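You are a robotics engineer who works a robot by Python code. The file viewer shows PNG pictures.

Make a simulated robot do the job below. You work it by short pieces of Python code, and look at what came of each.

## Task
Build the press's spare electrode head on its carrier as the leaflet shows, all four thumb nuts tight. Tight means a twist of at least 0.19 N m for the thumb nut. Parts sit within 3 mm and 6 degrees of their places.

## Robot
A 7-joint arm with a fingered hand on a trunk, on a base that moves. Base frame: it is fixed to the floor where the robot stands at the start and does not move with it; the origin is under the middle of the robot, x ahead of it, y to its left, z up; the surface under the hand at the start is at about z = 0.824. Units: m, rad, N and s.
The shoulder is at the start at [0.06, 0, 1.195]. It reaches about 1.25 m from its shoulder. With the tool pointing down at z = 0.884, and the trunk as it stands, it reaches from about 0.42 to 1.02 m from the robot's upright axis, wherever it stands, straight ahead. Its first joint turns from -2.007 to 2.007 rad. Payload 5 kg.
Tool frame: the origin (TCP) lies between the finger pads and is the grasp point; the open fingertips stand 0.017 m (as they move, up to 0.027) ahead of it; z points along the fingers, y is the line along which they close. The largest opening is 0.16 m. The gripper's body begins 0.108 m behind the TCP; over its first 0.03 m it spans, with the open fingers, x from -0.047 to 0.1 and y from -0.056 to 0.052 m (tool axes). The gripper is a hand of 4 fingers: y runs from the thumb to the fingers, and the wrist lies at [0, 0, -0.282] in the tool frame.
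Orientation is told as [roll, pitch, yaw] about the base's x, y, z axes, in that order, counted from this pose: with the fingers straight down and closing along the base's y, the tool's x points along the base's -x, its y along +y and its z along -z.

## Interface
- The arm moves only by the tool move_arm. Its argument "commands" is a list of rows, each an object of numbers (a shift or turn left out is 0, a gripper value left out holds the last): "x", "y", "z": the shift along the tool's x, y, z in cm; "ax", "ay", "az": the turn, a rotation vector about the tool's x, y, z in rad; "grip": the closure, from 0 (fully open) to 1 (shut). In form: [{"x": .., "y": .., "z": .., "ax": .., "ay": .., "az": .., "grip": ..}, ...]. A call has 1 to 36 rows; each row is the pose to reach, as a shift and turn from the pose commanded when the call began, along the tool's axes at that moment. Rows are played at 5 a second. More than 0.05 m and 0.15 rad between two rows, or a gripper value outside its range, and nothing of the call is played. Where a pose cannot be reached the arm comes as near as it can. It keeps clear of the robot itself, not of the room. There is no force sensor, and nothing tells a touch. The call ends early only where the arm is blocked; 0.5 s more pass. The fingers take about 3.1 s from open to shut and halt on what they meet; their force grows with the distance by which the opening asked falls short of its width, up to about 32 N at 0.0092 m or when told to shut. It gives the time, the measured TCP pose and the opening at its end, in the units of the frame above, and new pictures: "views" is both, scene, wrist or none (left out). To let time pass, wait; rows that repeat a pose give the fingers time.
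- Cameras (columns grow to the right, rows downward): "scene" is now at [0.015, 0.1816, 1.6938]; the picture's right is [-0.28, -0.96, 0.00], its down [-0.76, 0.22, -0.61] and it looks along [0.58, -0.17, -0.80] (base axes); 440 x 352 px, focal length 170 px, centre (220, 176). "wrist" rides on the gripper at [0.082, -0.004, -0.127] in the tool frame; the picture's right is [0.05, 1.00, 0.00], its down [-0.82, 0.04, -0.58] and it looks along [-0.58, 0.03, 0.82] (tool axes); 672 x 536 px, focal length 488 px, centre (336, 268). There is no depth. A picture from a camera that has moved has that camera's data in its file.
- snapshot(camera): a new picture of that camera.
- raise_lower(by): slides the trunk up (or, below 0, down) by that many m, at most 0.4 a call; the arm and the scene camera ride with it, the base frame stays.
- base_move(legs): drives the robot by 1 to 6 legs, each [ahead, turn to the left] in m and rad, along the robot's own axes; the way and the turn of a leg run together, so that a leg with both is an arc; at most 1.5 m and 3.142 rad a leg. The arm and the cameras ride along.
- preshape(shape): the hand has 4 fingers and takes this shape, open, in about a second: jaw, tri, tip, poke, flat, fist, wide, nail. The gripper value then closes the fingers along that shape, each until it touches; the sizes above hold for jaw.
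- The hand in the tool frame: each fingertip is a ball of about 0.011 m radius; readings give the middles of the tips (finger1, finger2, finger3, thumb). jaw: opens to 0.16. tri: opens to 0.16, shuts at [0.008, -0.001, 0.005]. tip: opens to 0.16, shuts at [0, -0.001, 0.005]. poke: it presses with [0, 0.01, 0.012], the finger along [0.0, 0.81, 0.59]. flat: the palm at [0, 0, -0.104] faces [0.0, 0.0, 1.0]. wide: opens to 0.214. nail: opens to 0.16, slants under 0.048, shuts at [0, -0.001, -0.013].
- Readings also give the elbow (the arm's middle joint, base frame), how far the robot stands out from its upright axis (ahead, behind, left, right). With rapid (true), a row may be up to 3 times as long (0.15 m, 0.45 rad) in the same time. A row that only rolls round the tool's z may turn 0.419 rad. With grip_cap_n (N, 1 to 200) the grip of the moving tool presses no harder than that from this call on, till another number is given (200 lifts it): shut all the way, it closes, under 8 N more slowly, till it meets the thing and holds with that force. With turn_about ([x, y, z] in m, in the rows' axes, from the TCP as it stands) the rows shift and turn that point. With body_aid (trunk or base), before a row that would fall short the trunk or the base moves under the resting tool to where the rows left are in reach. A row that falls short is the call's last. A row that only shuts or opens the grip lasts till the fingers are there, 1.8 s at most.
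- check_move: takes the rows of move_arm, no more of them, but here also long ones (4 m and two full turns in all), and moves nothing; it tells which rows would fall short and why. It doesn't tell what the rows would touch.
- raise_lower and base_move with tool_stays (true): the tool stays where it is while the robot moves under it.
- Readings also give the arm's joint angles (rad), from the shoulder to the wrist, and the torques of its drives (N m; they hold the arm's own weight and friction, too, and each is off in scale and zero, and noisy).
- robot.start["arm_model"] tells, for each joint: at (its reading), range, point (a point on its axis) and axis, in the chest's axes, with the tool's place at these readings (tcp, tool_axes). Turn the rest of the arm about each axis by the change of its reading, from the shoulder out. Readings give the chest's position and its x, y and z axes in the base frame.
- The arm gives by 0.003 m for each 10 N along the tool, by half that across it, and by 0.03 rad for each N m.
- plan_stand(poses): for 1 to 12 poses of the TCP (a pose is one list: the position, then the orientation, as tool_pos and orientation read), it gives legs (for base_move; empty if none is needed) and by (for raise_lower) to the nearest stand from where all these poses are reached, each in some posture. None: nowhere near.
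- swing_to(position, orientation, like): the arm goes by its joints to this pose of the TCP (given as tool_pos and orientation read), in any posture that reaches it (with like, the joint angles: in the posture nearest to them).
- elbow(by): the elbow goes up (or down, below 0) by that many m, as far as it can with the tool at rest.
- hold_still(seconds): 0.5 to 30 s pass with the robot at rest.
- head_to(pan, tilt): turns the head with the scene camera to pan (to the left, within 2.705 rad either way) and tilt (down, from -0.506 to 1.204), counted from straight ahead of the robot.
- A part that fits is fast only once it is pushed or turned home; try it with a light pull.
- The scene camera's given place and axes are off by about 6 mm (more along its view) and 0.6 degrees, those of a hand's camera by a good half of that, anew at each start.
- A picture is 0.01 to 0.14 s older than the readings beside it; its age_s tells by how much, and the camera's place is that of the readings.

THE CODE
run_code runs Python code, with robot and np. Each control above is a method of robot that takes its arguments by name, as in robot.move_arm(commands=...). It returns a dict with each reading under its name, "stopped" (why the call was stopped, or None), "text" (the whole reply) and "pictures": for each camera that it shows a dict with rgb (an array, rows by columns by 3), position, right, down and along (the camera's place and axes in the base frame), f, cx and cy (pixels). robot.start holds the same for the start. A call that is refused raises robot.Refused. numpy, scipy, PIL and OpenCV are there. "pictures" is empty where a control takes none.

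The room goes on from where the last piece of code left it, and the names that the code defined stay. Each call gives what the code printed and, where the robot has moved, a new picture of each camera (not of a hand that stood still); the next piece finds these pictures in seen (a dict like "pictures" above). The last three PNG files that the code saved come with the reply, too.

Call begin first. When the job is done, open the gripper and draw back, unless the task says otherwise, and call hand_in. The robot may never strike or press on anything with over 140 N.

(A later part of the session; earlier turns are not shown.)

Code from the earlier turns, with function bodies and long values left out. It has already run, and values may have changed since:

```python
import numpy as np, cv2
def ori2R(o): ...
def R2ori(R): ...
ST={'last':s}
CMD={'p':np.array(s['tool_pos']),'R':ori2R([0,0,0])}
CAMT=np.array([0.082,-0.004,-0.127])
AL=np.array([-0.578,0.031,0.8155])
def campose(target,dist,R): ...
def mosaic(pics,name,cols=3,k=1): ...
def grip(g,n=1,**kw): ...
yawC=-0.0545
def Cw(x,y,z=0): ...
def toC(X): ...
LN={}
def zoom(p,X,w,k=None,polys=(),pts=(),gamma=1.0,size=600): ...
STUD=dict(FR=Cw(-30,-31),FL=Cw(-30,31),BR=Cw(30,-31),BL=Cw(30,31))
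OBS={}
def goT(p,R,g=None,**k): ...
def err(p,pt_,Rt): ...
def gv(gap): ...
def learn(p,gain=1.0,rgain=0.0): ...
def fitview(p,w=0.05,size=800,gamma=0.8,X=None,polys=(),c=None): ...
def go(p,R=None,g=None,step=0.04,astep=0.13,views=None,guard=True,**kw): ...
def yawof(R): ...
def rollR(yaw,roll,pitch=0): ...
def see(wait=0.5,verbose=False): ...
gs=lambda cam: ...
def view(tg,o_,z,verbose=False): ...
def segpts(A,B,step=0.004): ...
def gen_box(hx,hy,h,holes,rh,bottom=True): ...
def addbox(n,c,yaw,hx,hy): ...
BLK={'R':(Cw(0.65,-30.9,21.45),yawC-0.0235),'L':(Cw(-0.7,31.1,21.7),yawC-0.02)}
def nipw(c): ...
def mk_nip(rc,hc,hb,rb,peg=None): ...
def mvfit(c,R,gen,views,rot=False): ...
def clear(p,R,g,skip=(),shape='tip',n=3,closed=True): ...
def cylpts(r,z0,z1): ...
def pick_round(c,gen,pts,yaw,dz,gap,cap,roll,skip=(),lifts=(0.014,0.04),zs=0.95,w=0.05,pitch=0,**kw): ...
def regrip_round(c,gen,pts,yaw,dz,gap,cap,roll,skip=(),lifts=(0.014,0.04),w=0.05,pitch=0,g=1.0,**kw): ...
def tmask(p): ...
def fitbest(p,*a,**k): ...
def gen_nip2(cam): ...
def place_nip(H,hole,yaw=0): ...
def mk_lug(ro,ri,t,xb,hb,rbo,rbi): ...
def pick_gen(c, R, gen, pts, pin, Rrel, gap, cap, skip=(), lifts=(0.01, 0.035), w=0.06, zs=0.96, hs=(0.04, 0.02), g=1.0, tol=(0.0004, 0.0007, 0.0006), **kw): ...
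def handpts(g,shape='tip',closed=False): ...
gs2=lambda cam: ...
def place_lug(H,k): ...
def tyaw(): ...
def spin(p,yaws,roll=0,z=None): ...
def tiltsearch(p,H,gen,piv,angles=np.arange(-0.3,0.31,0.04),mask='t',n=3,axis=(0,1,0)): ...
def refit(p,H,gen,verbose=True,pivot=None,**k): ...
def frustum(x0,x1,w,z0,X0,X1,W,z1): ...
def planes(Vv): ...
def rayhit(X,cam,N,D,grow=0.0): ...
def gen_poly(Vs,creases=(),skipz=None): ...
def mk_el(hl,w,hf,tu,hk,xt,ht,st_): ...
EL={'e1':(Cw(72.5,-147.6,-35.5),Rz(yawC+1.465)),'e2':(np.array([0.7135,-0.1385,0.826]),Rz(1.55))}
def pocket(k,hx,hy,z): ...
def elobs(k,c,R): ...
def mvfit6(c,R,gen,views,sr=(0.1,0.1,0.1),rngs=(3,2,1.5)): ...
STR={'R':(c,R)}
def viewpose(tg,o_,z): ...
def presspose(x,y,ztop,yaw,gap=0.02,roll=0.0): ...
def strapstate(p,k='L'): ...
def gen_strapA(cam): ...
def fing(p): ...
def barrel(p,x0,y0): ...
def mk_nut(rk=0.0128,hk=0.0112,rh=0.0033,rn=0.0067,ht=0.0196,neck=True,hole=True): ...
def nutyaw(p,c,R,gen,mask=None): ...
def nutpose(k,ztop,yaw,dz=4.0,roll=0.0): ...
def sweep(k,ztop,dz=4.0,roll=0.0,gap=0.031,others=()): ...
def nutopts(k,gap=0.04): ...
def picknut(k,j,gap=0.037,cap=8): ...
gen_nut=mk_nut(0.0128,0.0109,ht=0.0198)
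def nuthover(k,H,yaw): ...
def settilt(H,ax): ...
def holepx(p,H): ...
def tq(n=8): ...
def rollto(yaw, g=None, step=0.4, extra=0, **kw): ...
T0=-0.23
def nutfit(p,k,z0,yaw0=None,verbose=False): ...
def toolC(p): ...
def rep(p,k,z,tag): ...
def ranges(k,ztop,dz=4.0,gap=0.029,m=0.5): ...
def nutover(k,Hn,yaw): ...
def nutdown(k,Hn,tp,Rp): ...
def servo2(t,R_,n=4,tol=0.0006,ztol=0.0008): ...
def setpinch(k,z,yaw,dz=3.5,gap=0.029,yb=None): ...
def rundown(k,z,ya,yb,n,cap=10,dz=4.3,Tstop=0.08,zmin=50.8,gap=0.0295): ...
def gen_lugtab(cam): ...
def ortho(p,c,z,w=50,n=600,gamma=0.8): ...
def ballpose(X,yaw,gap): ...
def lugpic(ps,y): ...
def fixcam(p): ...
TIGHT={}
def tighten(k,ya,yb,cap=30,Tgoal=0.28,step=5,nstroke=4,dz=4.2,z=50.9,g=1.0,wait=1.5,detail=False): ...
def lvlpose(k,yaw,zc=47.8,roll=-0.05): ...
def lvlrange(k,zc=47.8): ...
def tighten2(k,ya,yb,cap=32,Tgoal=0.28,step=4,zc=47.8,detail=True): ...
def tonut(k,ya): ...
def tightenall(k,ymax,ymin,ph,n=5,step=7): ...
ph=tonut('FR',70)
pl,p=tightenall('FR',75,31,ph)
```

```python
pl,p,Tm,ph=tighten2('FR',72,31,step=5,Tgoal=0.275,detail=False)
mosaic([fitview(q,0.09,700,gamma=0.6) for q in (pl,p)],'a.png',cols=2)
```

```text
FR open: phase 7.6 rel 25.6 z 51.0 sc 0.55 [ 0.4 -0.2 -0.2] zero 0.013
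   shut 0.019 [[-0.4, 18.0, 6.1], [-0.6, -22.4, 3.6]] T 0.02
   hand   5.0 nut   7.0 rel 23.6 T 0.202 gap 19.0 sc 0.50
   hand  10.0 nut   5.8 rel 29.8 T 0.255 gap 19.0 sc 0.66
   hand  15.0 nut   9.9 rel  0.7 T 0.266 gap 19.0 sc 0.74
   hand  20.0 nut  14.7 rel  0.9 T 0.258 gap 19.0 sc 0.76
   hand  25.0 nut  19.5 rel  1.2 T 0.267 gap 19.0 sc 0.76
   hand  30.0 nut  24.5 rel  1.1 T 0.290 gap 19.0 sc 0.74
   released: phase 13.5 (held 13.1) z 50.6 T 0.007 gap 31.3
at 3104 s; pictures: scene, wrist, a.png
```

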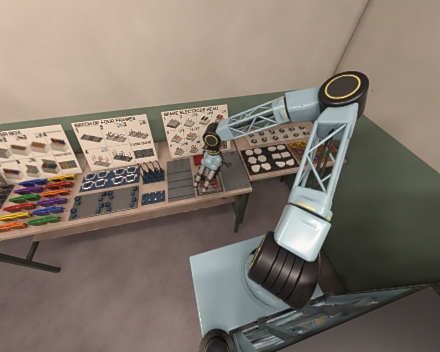

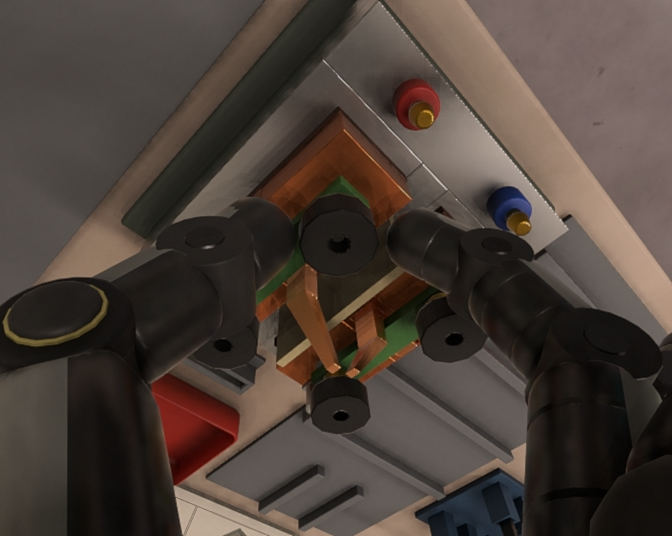

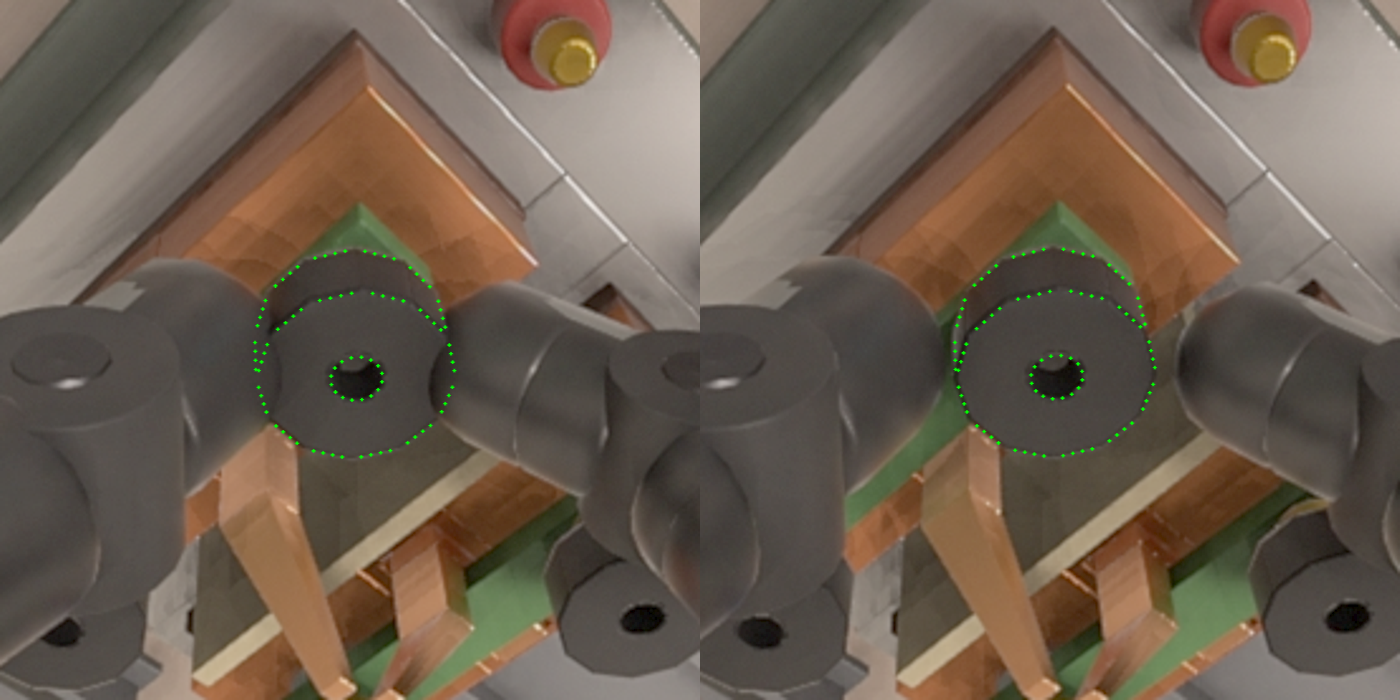

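```python
ph=tonut('FL',-37)
for i in range(4):
    pl,p,Tm,ph=tighten2('FL',-36,-80,step=5.5,Tgoal=0.275,detail=False)
    if Tm>=0.275: break
mosaic([fitview(q,0.09,700,gamma=0.6) for q in (pl,p)],'a.png',cols=2)
```

```text
nut FL top [-29.96  30.75  50.93] axis [-0.002  0.011] phase 18.1 score 0.64
FL open: phase 18.1 rel 24.1 z 50.8 sc 0.64 [ 0.3  0.1 -0.2] zero 0.010
   shut 0.0229 [[0.0, 18.7, 4.8], [0.0, -23.7, 2.9]] T 0.13
   hand   5.5 nut   3.6 rel 26.0 T 0.185 gap 22.9 sc 0.82
   hand  11.0 nut   8.5 rel 26.6 T 0.203 gap 22.7 sc 0.81
   hand  16.5 nut  11.3 rel 29.3 T 0.198 gap 22.7 sc 0.78
   hand  22.0 nut  15.2 rel  0.9 T 0.190 gap 22.7 sc 0.79
   hand  27.5 nut  14.8 rel  6.8 T 0.095 gap 22.4 sc 0.74
   hand  33.0 nut  14.6 rel 12.5 T 0.095 gap 22.2 sc 0.82
   hand  38.5 nut  14.4 rel 18.2 T 0.058 gap 21.8 sc 0.81
   hand  44.0 nut  15.1 rel 23.0 T 0.198 gap 21.8 sc 0.75
   released: phase 3.7 (held 3.0) z 51.1 T 0.007 gap 30.1
FL open: phase 3.8 rel 9.8 z 50.7 sc 0.74 [-0.2  0.6 -0.5] zero -0.027
   shut 0.0206 [[0.8, 18.9, 5.1], [0.5, -22.8, 2.8]] T 0.06
   hand   5.5 nut   1.6 rel 13.7 T 0.195 gap 20.6 sc 0.79
   hand  11.0 nut   6.8 rel 14.0 T 0.230 gap 20.6 sc 0.82
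   hand  16.5 nut  12.1 rel 14.2 T 0.225 gap 20.7 sc 0.79
   hand  22.0 nut  17.6 rel 14.1 T 0.239 gap 20.7 sc 0.80
   hand  27.5 nut  22.6 rel 14.7 T 0.265 gap 20.7 sc 0.79
   hand  33.0 nut  27.5 rel 15.3 T 0.285 gap 20.7 sc 0.79
   released: phase 7.0 (held 6.3) z 50.8 T 0.007 gap 30.7
at 3197 s; pictures: scene, wrist, a.png
```

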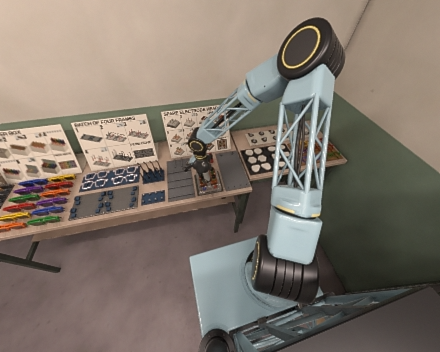

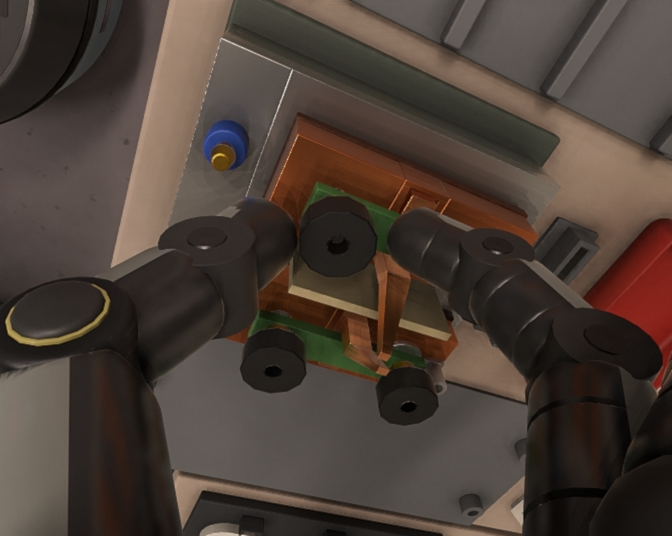

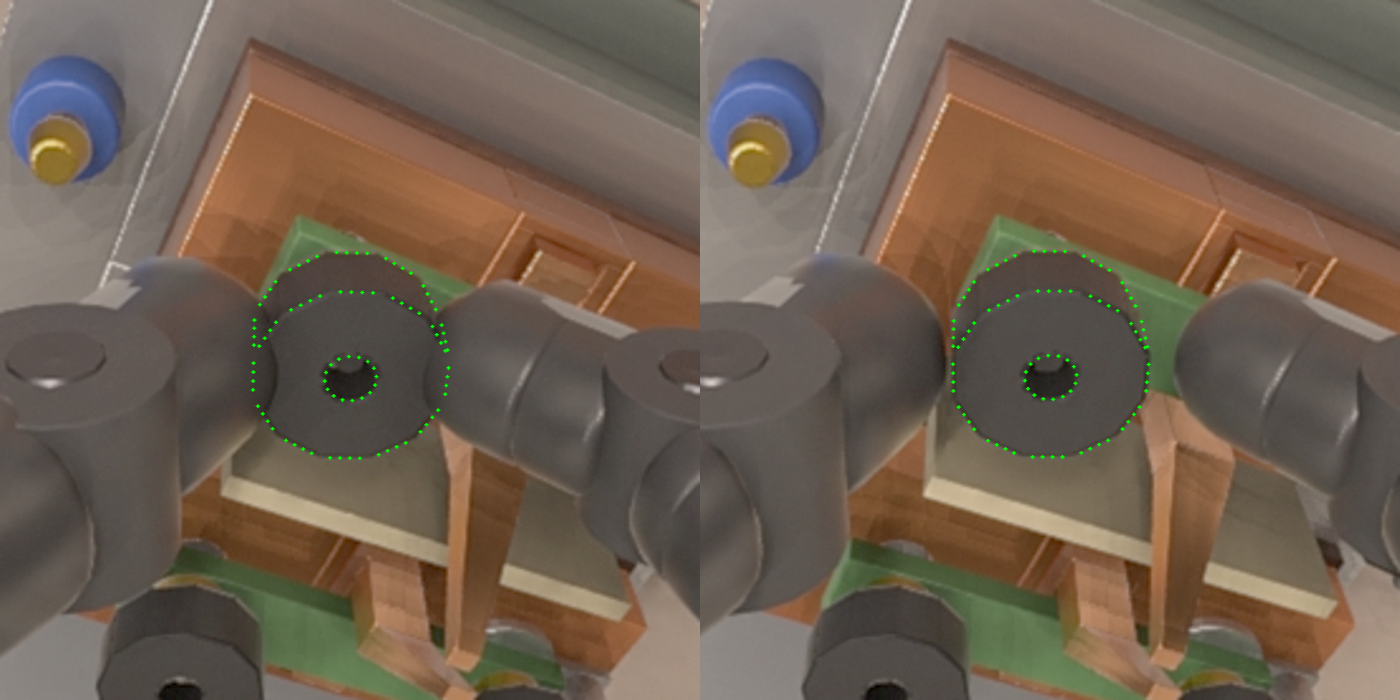

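```python
ph=tonut('BR',-27)
for i in range(4):
    pl,p,Tm,ph=tighten2('BR',-26,-51,step=5,Tgoal=0.275,detail=False)
    if Tm>=0.275: break
mosaic([fitview(q,0.09,700,gamma=0.6) for q in (pl,p)],'a.png',cols=2)
```

```text
nut BR top [ 30.08 -30.83  51.52] axis [-0.015  0.009] phase 19.7 score 0.74
BR open: phase 20.4 rel 16.4 z 51.3 sc 0.69 [ 0.3  0.3 -0.5] zero 0.003
   shut 0.0209 [[0.8, 18.4, 4.7], [0.4, -22.9, 3.4]] T -0.03
   hand   5.0 nut   1.5 rel 19.9 T 0.062 gap 21.1 sc 0.83
   hand  10.0 nut   6.1 rel 20.3 T 0.080 gap 21.1 sc 0.83
   hand  15.0 nut  11.8 rel 19.6 T 0.095 gap 20.9 sc 0.81
   hand  20.0 nut  15.7 rel 20.7 T 0.105 gap 20.3 sc 0.81
   hand  25.0 nut  20.1 rel 21.3 T 0.105 gap 20.2 sc 0.79
   released: phase 1.1 (held 0.3) z 51.2 T -0.017 gap 28.3
BR open: phase 29.5 rel 25.5 z 51.1 sc 0.74 [-0.3  0.4  0.3] zero 0.003
   shut 0.0215 [[0.1, 19.4, 6.4], [0.1, -22.6, 2.7]] T 0.09
   hand   5.0 nut   3.2 rel 27.2 T 0.118 gap 21.6 sc 0.83
   hand  10.0 nut   8.4 rel 27.1 T 0.138 gap 21.6 sc 0.90
   hand  15.0 nut  12.8 rel 27.7 T 0.153 gap 21.6 sc 0.84
   hand  20.0 nut  16.6 rel 28.9 T 0.160 gap 22.0 sc 0.82
   hand  25.0 nut  21.3 rel 29.2 T 0.148 gap 22.0 sc 0.79
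   released: phase 9.4 (held 8.2) z 51.0 T 0.000 gap 30.5
BR open: phase 9.1 rel 5.1 z 51.1 sc 0.72 [-0.4  0.1 -0. ] zero 0.000
   shut 0.0204 [[0.4, 17.5, 6.2], [-0.5, -22.2, 2.6]] T -0.03
   hand   5.0 nut   1.2 rel  8.9 T 0.133 gap 20.4 sc 0.82
   hand  10.0 nut   5.6 rel  9.5 T 0.163 gap 20.3 sc 0.82
   hand  15.0 nut   9.8 rel 10.3 T 0.172 gap 20.3 sc 0.84
   hand  20.0 nut  15.0 rel 10.1 T 0.160 gap 20.0 sc 0.82
   hand  25.0 nut  19.9 rel 10.2 T 0.168 gap 20.0 sc 0.79
   released: phase 20.0 (held 19.2) z 51.0 T -0.017 gap 28.2
   big error [-2.1  0.3 -0.2]
BR open: phase 20.9 rel 16.9 z 51.0 sc 0.72 [-0.6 -0.  -0.4] zero -0.013
   shut 0.021 [[-0.8, 20.9, 5.7], [-0.1, -22.9, 4.2]] T -0.02
   hand   5.0 nut   0.2 rel 21.7 T -0.037 gap 20.4 sc 0.78
   hand  10.0 nut   0.3 rel 26.6 T 0.000 gap 20.5 sc 0.86
   hand  15.0 nut   1.0 rel  0.9 T 0.092 gap 20.2 sc 0.84
   hand  20.0 nut   1.6 rel  5.2 T 0.155 gap 20.1 sc 0.84
   hand  25.0 nut   4.3 rel  7.6 T 0.178 gap 20.1 sc 0.83
   released: phase 17.8 (held 16.6) z 50.2 T -0.023 gap 29.5
at 3328 s; pictures: scene, wrist, a.png
```

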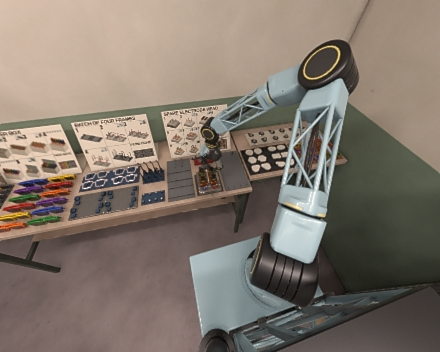

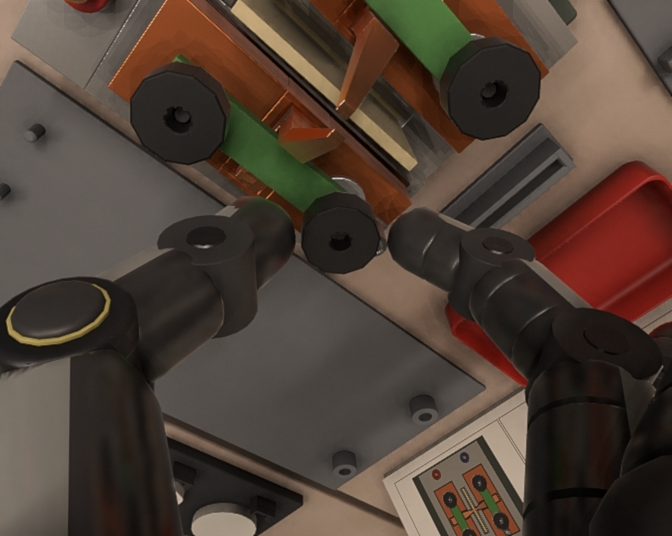

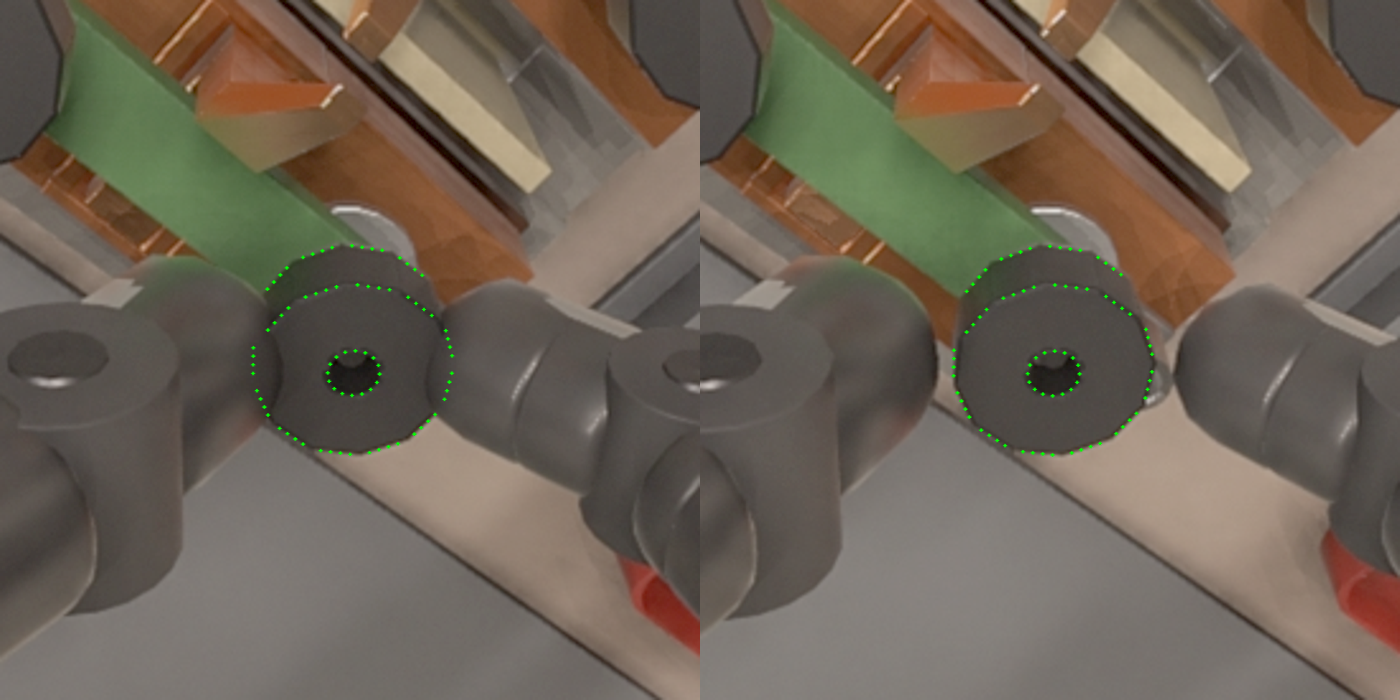

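```python
th=-42.2
for i in range(4):
    opts=[(abs(((th-y)-16+22.5)%45-22.5)+0.15*(-22-y),y) for y in np.arange(-22,-44,-1.0)]; ya=min(opts)[1]; print('theta',th,'start',ya,'alpha',(th-ya)%45)
    ph_old=ph; pl,p,Tm,ph=tighten2('BR',ya,-53,step=5,Tgoal=0.275,detail=False,zc=48.3)
    print(Tm); break
mosaic([fitview(q,0.09,700,gamma=0.6) for q in (pl,p)],'a.png',cols=2)
```

```text
theta -42.2 start -22.0 alpha 24.799999999999997
BR open: phase 18.6 rel 10.6 z 50.8 sc 0.62 [-0.3  0.1  0.6] zero -0.007
   shut 0.0218 [[0.4, 19.9, 6.3], [0.2, -22.4, 3.4]] T 0.14
   hand   5.0 nut   1.0 rel 14.6 T 0.210 gap 21.5 sc 0.52
   hand  10.0 nut   4.3 rel 16.4 T 0.208 gap 21.5 sc 0.79
   hand  15.0 nut   3.2 rel 22.4 T 0.045 gap 21.0 sc 0.76
   hand  20.0 nut   3.3 rel 27.4 T 0.118 gap 21.0 sc 0.77
   hand  25.0 nut   3.6 rel  2.0 T 0.062 gap 21.0 sc 0.77
   hand  30.0 nut   3.7 rel  6.9 T 0.160 gap 21.1 sc 0.78
   hand  31.0 nut   4.3 rel  7.3 T 0.188 gap 21.3 sc 0.78
   released: phase 15.1 (held 14.3) z 51.1 T -0.007 gap 29.3
0.21000000000000002
at 3364 s; pictures: scene, wrist, a.png
```

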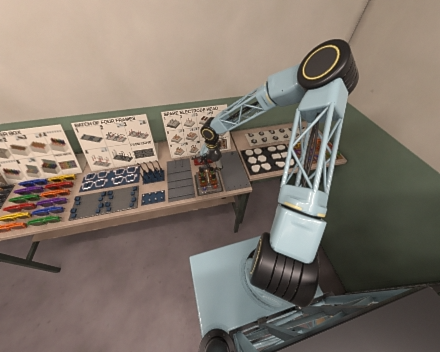

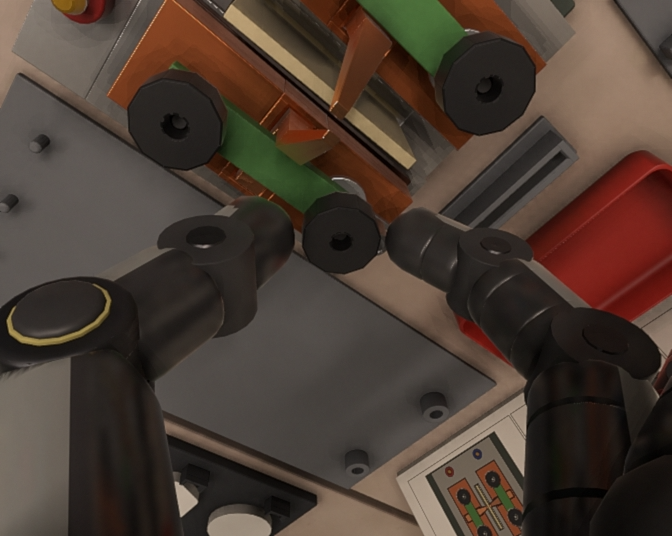

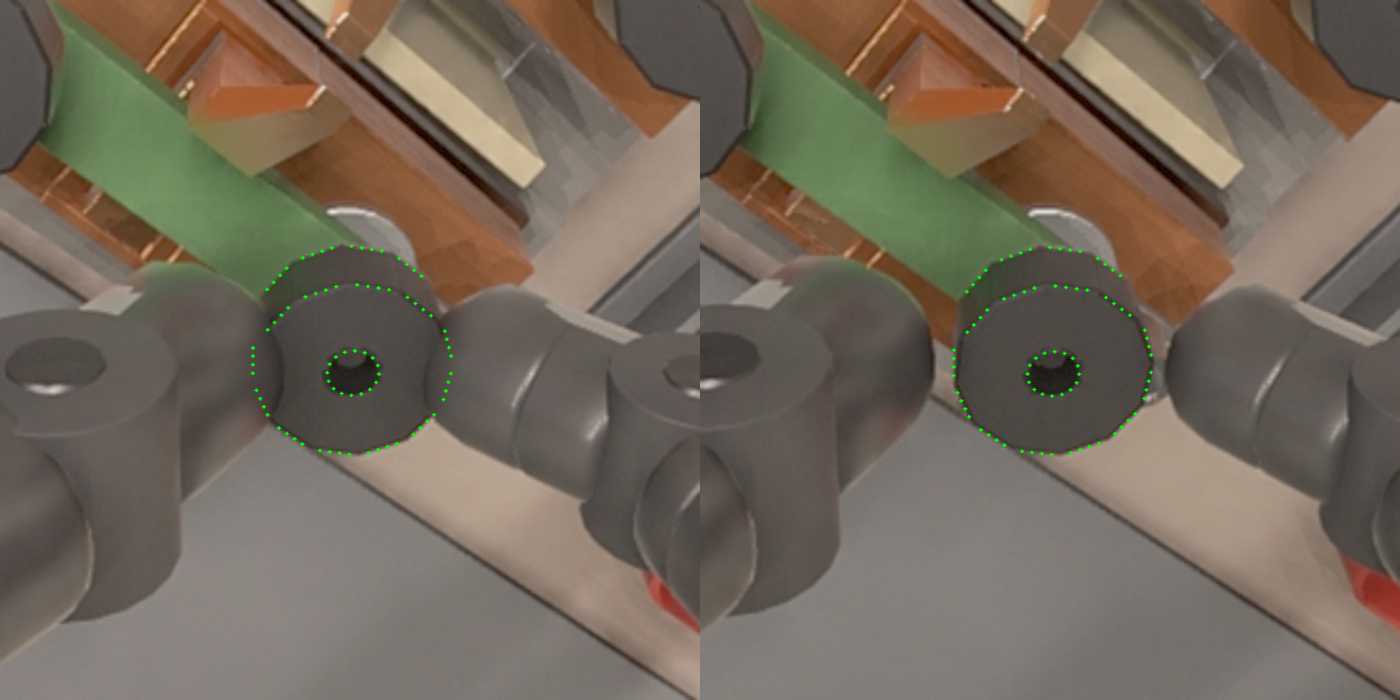

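```python
import inspect
for zc in (47.8,48.3,48.8,49.3):
    for gap in (0.0295,0.027,0.025):
        out=[]
        for d in (-70,-65,-60,-55,-25,-22,-20,-17,-14,-11):
            t,R=lvlpose('BR',d,zc); a=clear(t,R,gap,skip=('studBR','nutBR'),n=1,closed=False)[0]
            out.append('%d:%.1f%s'%(d,a[0],a[1][:3]))
        print(zc,gap,' '.join(out))
    out=[]
    for d in (-70,-65,-60,-55,-25,-22,-20,-17,-14,-11):
        t,R=lvlpose('BR',d,zc); b=clear(t,R,0.02,skip=('studBR','nutBR'),n=1,closed=True)[0]
        out.append('%d:%.1f%s'%(d,b[0],b[1][:3]))
    print(zc,'closed',' '.join(out))
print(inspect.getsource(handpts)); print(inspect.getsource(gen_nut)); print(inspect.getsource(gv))
print({k:v for k,v in OBS.items()})
```

```text
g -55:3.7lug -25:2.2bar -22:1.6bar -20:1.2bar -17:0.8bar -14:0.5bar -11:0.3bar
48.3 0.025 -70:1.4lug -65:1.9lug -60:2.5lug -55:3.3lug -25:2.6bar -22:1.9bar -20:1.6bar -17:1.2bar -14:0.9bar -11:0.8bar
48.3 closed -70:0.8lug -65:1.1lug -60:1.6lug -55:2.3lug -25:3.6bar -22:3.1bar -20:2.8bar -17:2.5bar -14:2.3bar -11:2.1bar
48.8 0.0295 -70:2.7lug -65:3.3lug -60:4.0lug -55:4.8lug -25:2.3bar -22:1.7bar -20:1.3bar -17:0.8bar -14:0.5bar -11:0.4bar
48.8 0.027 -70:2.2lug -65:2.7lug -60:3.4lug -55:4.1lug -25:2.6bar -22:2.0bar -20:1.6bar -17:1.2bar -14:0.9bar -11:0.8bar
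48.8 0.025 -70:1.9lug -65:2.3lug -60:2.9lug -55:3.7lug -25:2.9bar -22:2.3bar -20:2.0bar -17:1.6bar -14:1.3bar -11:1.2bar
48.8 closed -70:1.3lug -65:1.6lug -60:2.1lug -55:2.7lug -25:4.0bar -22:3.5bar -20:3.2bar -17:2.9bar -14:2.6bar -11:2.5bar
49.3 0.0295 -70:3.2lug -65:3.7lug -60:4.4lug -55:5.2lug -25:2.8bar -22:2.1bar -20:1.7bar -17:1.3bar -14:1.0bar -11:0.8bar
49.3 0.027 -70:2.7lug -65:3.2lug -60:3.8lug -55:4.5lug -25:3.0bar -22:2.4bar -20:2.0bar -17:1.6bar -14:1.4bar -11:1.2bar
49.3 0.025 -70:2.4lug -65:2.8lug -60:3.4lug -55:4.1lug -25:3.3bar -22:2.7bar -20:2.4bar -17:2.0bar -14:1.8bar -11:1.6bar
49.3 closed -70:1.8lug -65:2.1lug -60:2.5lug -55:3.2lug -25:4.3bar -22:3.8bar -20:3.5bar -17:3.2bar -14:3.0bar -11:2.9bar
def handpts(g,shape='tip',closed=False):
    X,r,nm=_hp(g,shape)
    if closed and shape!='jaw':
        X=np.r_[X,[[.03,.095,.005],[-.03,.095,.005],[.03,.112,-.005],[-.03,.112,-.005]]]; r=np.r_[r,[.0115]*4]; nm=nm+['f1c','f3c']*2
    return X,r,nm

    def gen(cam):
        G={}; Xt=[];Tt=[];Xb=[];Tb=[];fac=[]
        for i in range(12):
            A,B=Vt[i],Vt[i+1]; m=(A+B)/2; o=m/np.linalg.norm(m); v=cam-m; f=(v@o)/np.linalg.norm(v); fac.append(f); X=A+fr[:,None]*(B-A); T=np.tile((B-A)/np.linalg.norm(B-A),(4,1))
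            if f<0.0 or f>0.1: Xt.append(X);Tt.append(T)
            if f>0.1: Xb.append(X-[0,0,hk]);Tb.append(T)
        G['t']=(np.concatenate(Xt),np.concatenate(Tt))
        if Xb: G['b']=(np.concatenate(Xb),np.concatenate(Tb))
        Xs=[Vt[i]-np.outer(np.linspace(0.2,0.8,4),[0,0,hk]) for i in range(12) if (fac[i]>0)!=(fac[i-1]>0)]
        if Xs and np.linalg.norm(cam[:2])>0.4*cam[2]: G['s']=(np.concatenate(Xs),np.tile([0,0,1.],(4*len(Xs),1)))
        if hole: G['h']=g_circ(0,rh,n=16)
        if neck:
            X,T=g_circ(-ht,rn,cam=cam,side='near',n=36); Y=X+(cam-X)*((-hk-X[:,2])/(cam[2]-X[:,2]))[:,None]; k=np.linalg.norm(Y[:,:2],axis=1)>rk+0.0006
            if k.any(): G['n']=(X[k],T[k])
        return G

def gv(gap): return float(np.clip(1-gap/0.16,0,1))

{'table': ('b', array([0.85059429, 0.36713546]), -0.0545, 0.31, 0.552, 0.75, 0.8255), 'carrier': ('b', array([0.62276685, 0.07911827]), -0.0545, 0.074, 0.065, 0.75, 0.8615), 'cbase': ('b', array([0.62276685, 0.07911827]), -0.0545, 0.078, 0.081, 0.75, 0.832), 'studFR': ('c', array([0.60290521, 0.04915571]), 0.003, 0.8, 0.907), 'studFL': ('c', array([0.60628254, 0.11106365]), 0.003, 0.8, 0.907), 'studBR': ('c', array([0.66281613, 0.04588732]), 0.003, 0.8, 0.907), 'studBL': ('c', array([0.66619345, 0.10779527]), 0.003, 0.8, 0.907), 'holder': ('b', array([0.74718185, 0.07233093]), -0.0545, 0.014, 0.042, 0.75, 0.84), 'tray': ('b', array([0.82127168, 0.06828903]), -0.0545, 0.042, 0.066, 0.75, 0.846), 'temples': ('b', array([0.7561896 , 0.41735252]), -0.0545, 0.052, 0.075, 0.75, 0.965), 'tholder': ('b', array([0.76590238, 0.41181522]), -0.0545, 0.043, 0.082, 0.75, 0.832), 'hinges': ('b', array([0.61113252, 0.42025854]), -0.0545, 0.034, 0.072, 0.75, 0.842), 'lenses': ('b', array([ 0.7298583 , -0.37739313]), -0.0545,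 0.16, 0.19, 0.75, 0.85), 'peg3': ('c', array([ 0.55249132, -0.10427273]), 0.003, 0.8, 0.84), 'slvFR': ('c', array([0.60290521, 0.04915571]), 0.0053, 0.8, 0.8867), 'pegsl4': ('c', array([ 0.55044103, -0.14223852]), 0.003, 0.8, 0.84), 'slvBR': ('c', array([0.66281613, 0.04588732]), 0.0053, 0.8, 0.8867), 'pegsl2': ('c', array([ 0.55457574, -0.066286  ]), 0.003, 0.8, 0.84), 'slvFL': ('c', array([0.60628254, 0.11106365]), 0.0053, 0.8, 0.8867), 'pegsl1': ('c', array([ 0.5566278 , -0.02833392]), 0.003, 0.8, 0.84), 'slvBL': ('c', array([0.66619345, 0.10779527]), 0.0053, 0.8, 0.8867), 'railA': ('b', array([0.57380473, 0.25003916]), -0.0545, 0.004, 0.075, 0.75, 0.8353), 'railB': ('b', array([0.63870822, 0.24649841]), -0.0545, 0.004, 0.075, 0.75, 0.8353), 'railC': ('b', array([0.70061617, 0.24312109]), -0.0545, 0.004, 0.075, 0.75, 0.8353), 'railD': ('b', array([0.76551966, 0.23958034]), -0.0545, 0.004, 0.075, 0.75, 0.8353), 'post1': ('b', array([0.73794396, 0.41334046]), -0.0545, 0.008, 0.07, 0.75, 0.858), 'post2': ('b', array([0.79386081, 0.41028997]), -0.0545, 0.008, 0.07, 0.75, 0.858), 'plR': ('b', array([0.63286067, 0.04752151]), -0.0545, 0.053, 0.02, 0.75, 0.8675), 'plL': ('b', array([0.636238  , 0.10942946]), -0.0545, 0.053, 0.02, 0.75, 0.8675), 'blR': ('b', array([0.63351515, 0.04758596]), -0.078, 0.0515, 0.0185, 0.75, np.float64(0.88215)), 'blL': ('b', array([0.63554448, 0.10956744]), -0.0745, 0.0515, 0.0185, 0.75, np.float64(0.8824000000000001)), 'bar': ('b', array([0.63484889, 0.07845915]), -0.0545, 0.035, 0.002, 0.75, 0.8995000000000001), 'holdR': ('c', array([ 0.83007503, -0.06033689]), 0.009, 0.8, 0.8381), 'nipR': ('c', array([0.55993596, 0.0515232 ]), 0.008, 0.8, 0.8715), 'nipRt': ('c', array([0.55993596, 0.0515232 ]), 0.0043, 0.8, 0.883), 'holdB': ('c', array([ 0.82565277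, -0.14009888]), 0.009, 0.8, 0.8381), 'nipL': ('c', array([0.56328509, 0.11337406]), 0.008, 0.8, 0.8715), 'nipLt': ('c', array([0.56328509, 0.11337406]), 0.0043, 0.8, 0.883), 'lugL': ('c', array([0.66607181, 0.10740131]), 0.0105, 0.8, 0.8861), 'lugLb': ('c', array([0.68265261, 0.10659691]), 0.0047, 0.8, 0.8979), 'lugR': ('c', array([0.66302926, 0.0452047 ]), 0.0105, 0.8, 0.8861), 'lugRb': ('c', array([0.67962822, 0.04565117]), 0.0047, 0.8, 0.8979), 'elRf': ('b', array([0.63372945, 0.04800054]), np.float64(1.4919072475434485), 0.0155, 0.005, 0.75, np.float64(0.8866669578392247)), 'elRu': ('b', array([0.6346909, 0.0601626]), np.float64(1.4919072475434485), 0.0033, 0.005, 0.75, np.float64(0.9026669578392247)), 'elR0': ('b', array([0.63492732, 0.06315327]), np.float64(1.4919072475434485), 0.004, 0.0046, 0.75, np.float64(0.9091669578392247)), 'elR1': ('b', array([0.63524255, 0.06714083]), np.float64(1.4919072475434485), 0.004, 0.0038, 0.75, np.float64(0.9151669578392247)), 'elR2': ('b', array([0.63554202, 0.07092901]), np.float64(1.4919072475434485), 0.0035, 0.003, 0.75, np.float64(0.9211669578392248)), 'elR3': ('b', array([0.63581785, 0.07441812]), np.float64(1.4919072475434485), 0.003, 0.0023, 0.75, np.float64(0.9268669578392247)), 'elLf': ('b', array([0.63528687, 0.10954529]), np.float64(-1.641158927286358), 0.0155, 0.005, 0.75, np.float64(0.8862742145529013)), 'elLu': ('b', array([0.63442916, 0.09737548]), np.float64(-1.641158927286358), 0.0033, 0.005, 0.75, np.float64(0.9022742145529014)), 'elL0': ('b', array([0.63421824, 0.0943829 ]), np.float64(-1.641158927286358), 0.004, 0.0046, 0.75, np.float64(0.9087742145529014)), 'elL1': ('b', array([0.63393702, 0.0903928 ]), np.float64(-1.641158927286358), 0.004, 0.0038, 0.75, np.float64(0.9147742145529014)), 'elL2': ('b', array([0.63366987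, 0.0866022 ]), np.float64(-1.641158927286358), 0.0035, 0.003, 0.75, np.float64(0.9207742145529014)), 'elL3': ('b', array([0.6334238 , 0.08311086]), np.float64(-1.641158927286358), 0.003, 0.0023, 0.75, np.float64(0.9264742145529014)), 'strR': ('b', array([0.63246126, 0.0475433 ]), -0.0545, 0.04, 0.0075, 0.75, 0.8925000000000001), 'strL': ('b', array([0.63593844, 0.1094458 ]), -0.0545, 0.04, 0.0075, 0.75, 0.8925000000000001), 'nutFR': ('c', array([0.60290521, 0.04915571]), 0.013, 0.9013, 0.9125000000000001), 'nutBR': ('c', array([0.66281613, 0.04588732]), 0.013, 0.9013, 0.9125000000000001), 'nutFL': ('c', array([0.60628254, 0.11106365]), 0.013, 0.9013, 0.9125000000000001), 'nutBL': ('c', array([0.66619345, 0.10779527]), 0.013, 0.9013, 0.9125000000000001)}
at 3364 s; pictures: none, as the robot has not moved
```

```python
goT(*lvlpose('BR',-53,48.8),step=0.002)
pl,p,Tm,ph=tighten2('BR',-18,-50,step=4,Tgoal=0.275,detail=False,zc=48.8)
print(Tm,ph)
```

```text
BR open: phase 15.6 rel 3.6 z 51.3 sc 0.67 [-0.2  0.1  0.4] zero -0.010
   shut 0.0201 [[0.4, 19.2, 4.3], [-0.4, -22.6, 3.9]] T 0.13
   hand   4.0 nut   4.0 rel  3.6 T 0.218 gap 20.1 sc 0.78
   hand   8.0 nut   7.5 rel  4.2 T 0.205 gap 20.1 sc 0.84
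   hand  12.0 nut  11.7 rel  3.9 T 0.228 gap 20.1 sc 0.81
   hand  16.0 nut  15.2 rel  4.4 T 0.242 gap 20.1 sc 0.82
   hand  20.0 nut  19.0 rel  4.6 T 0.267 gap 20.1 sc 0.81
   hand  24.0 nut  23.1 rel  4.5 T 0.280 gap 20.1 sc 0.82
   released: phase 23.3 (held 22.5) z 50.8 T -0.007 gap 30.0
0.27999999999999997 23.304247053409608
at 3406 s; pictures: scene, wrist
```

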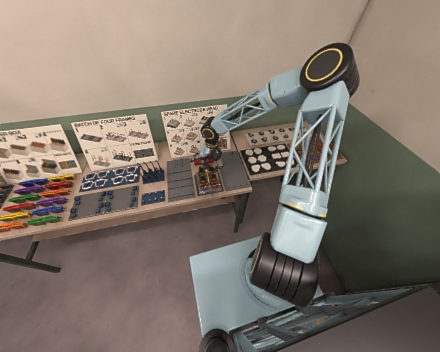

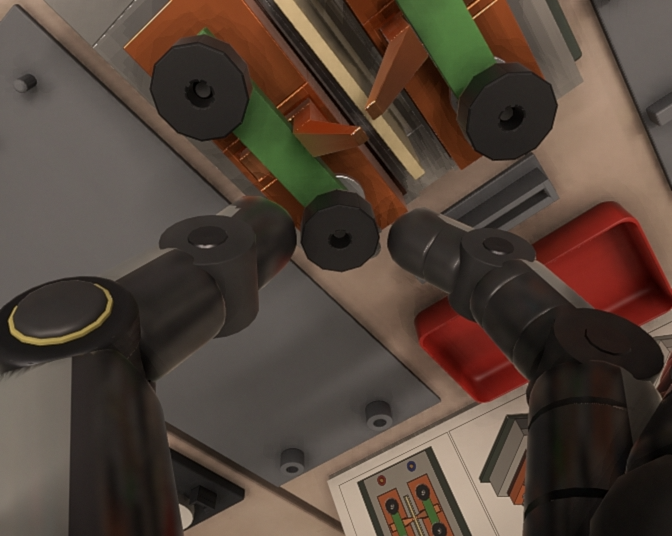

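```python
go(CMD['p']+[0,0,0.025],step=0.006); go(np.r_[CMD['p'][:2],0.975],step=0.02)
p=see()
print(EL,STR,BLK)
```

```text
{'e1': (array([ 0.69857512, -0.07271471,  0.82635356]), array([[ 0.1563874 , -0.98769579,  0.        ],
       [ 0.98769579,  0.1563874 ,  0.        ],
       [ 0.        ,  0.        ,  1.        ]])), 'e2': (array([ 0.71287885, -0.13791747,  0.82634815]), array([[ 0.05554622, -0.99845612,  0.        ],
       [ 0.99845612,  0.05554622,  0.        ],
       [ 0.        ,  0.        ,  1.        ]])), 'R': (array([0.63372945, 0.04800054, 0.87916696]), array([[ 0.07880728, -0.99688987,  0.        ],
       [ 0.99688987,  0.07880728,  0.        ],
       [ 0.        ,  0.        ,  1.        ]])), 'L': (array([0.63528687, 0.10954529, 0.87877421]), array([[-0.07030456,  0.99752557,  0.        ],
       [-0.99752557, -0.07030456,  0.        ],
       [ 0.        ,  0.        ,  1.        ]]))} {'R': (array([0.63241713, 0.04761454, 0.89248436]), array([[ 9.98684676e-01,  5.12644253e-02,  9.35772986e-04],
       [-5.12716900e-02,  9.98622223e-01,  1.11745371e-02],
       [-3.61627474e-04, -1.12078177e-02,  9.99937125e-01]])), 'L': (array([0.63593249, 0.10956104, 0.89236196]), array([[ 9.98441910e-01,  5.57894064e-02,  1.13776205e-03],
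       [-5.58002347e-02,  9.98327795e-01,  1.50979542e-02],
       [-2.93553574e-04, -1.51379176e-02,  9.99885372e-01]]))} {'R': (array([0.63351515, 0.04758596, 0.88295   ]), -0.078), 'L': (array([0.63554448, 0.10956744, 0.8832    ]), -0.0745)}
at 3409 s; pictures: scene, wrist
```

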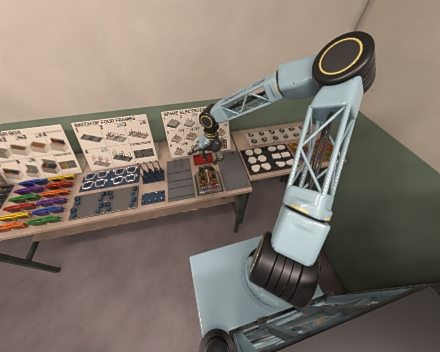

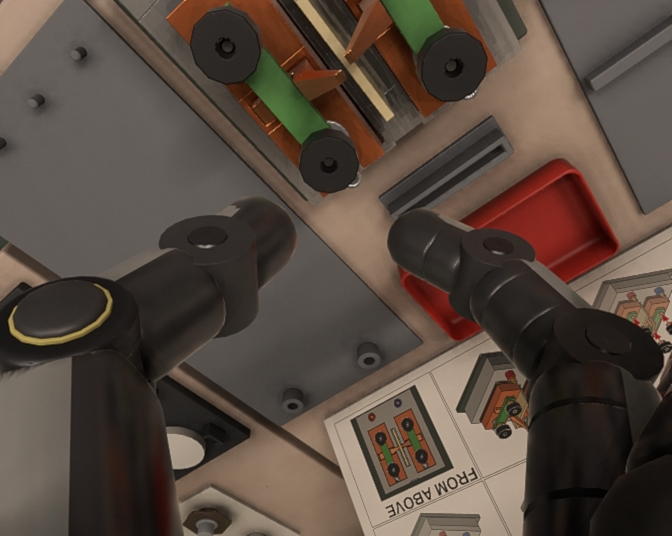

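```python
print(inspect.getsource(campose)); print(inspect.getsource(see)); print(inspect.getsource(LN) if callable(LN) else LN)
FV=[]
go(np.r_[CMD['p'][:2],0.985],g=gv(0.09))
for o_,tg in (([0,0,yawC],Cw(0,0,25)),([0,0.45,yawC],Cw(0,0,25))):
    R=ori2R(o_); al=R@AL; z=1.0; d=(z-tg[2]+(R@CAMT)[2])/(-al[2]); t=campose(tg,d,R); print(o_,t.round(3),clear(t,R,0.09))
for yw in (-1.57,-3.14,1.57):
    R=ori2R([0,0,yawC+yw]); al=R@AL; z=0.985; tg=Cw(0,0,25); d=(z-tg[2]+(R@CAMT)[2])/(-al[2]); t=campose(tg,d,R); print(yw,t.round(3),clear(t,R,0.09))
```

```text
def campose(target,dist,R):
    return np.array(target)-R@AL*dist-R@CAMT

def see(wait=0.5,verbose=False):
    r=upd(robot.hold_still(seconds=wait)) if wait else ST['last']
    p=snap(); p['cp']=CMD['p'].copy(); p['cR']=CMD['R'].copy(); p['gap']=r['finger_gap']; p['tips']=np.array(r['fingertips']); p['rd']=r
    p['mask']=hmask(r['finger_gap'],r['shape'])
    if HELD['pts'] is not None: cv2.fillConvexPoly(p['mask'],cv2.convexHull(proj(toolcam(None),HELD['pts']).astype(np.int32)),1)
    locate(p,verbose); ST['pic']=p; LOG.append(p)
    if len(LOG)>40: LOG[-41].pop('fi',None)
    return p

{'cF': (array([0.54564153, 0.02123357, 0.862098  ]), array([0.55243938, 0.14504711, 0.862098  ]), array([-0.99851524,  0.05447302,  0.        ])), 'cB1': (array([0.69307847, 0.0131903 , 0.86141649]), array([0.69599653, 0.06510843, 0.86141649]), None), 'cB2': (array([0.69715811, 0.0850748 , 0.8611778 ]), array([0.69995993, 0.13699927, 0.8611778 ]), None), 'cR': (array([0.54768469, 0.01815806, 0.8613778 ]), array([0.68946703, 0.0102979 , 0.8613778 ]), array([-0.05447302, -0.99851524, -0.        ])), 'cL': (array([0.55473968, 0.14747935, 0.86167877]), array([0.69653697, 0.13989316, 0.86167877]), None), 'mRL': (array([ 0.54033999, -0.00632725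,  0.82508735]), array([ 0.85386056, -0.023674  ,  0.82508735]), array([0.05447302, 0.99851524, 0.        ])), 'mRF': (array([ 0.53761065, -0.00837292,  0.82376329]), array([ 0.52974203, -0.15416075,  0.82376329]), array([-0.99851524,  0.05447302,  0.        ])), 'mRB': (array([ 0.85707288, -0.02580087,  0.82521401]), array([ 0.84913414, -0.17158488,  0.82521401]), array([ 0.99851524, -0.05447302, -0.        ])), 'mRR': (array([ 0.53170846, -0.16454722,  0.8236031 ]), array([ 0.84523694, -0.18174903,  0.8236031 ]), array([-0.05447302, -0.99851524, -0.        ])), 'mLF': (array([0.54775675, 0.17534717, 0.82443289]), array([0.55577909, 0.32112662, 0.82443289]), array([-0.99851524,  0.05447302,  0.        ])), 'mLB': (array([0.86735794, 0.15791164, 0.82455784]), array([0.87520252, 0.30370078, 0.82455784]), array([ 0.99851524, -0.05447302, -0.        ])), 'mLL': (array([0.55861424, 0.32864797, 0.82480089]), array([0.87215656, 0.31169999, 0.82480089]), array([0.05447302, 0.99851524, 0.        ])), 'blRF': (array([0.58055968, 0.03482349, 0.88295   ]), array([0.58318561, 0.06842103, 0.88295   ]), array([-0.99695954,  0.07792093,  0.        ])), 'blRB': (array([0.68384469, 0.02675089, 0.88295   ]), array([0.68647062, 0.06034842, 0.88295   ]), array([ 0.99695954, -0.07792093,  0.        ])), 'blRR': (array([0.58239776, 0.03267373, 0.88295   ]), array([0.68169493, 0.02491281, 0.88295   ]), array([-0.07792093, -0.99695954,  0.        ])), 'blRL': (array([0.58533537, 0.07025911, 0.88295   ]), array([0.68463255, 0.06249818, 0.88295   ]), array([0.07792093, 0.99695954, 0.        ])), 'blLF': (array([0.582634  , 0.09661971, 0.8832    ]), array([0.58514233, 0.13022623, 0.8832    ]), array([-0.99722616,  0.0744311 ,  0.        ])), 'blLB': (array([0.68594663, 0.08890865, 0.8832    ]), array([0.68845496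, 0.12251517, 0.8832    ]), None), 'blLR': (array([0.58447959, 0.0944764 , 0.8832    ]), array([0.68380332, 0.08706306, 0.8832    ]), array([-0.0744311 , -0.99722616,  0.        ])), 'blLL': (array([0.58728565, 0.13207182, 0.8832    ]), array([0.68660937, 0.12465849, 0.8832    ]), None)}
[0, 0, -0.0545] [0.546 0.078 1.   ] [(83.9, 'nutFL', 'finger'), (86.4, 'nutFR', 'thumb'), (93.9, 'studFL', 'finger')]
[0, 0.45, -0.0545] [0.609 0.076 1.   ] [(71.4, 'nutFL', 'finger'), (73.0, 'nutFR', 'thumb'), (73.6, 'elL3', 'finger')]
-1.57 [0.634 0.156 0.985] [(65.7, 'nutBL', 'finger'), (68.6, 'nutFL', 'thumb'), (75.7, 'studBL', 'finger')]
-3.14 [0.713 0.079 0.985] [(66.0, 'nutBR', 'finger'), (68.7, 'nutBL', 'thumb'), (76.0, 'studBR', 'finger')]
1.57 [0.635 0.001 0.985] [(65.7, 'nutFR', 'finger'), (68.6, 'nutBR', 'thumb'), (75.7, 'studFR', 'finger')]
at 3410 s; pictures: scene, wrist
```

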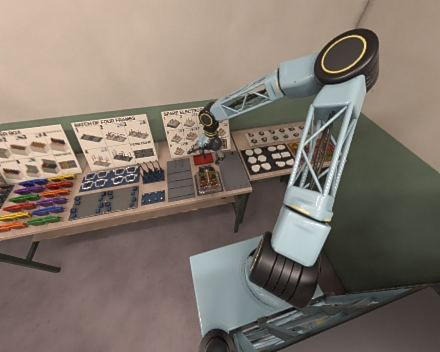

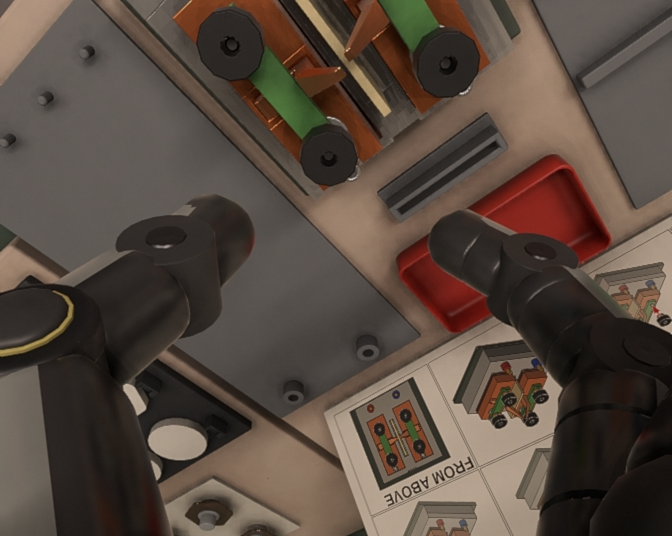

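```python
FV=[]
tg=Cw(0,0,25)
for o_,z in (([0,0,yawC+0.9],0.985),([0,0,yawC],0.985),([0,0,yawC-0.8],0.985),([0,0,yawC-1.57],0.985),([0,0,yawC-2.4],0.985),([0,0,yawC-3.14],0.985),([0,0,yawC-3.8],0.985)):
    p=view(tg,o_,z); FV.append(p); print(o_,p['rd'].get('stopped'),np.round(p['rd']['joint angles'],2))
mosaic([zoom(q,Cw(0,0,25),0.19,size=640,gamma=0.75)[0] for q in FV[:6]],'fv.png',3)
```

```text
[0, 0, 0.8455] None [ 0.96  1.    1.36  2.15 -1.17  1.12 -1.39]
[0, 0, -0.0545] None [ 0.83  0.84  1.26  2.21 -1.06  0.95 -0.42]
[0, 0, -0.8545] None [ 0.61  0.75  1.1   2.13 -0.92  0.87  0.34]
[0, 0, -1.6245] None [ 0.43  0.72  0.92  1.98 -0.78  0.84  0.98]
[0, 0, -2.4545] None [ 0.33  0.71  0.73  1.84 -0.63  0.83  1.59]
[0, 0, -3.1945] None [ 0.28  0.67  0.54  1.8  -0.45  0.79  2.1 ]
[0, 0, -3.8545] None [ 0.24  0.61  0.37  1.86 -0.32  0.73  2.59]
at 3429 s; pictures: scene, wrist, fv.png
```

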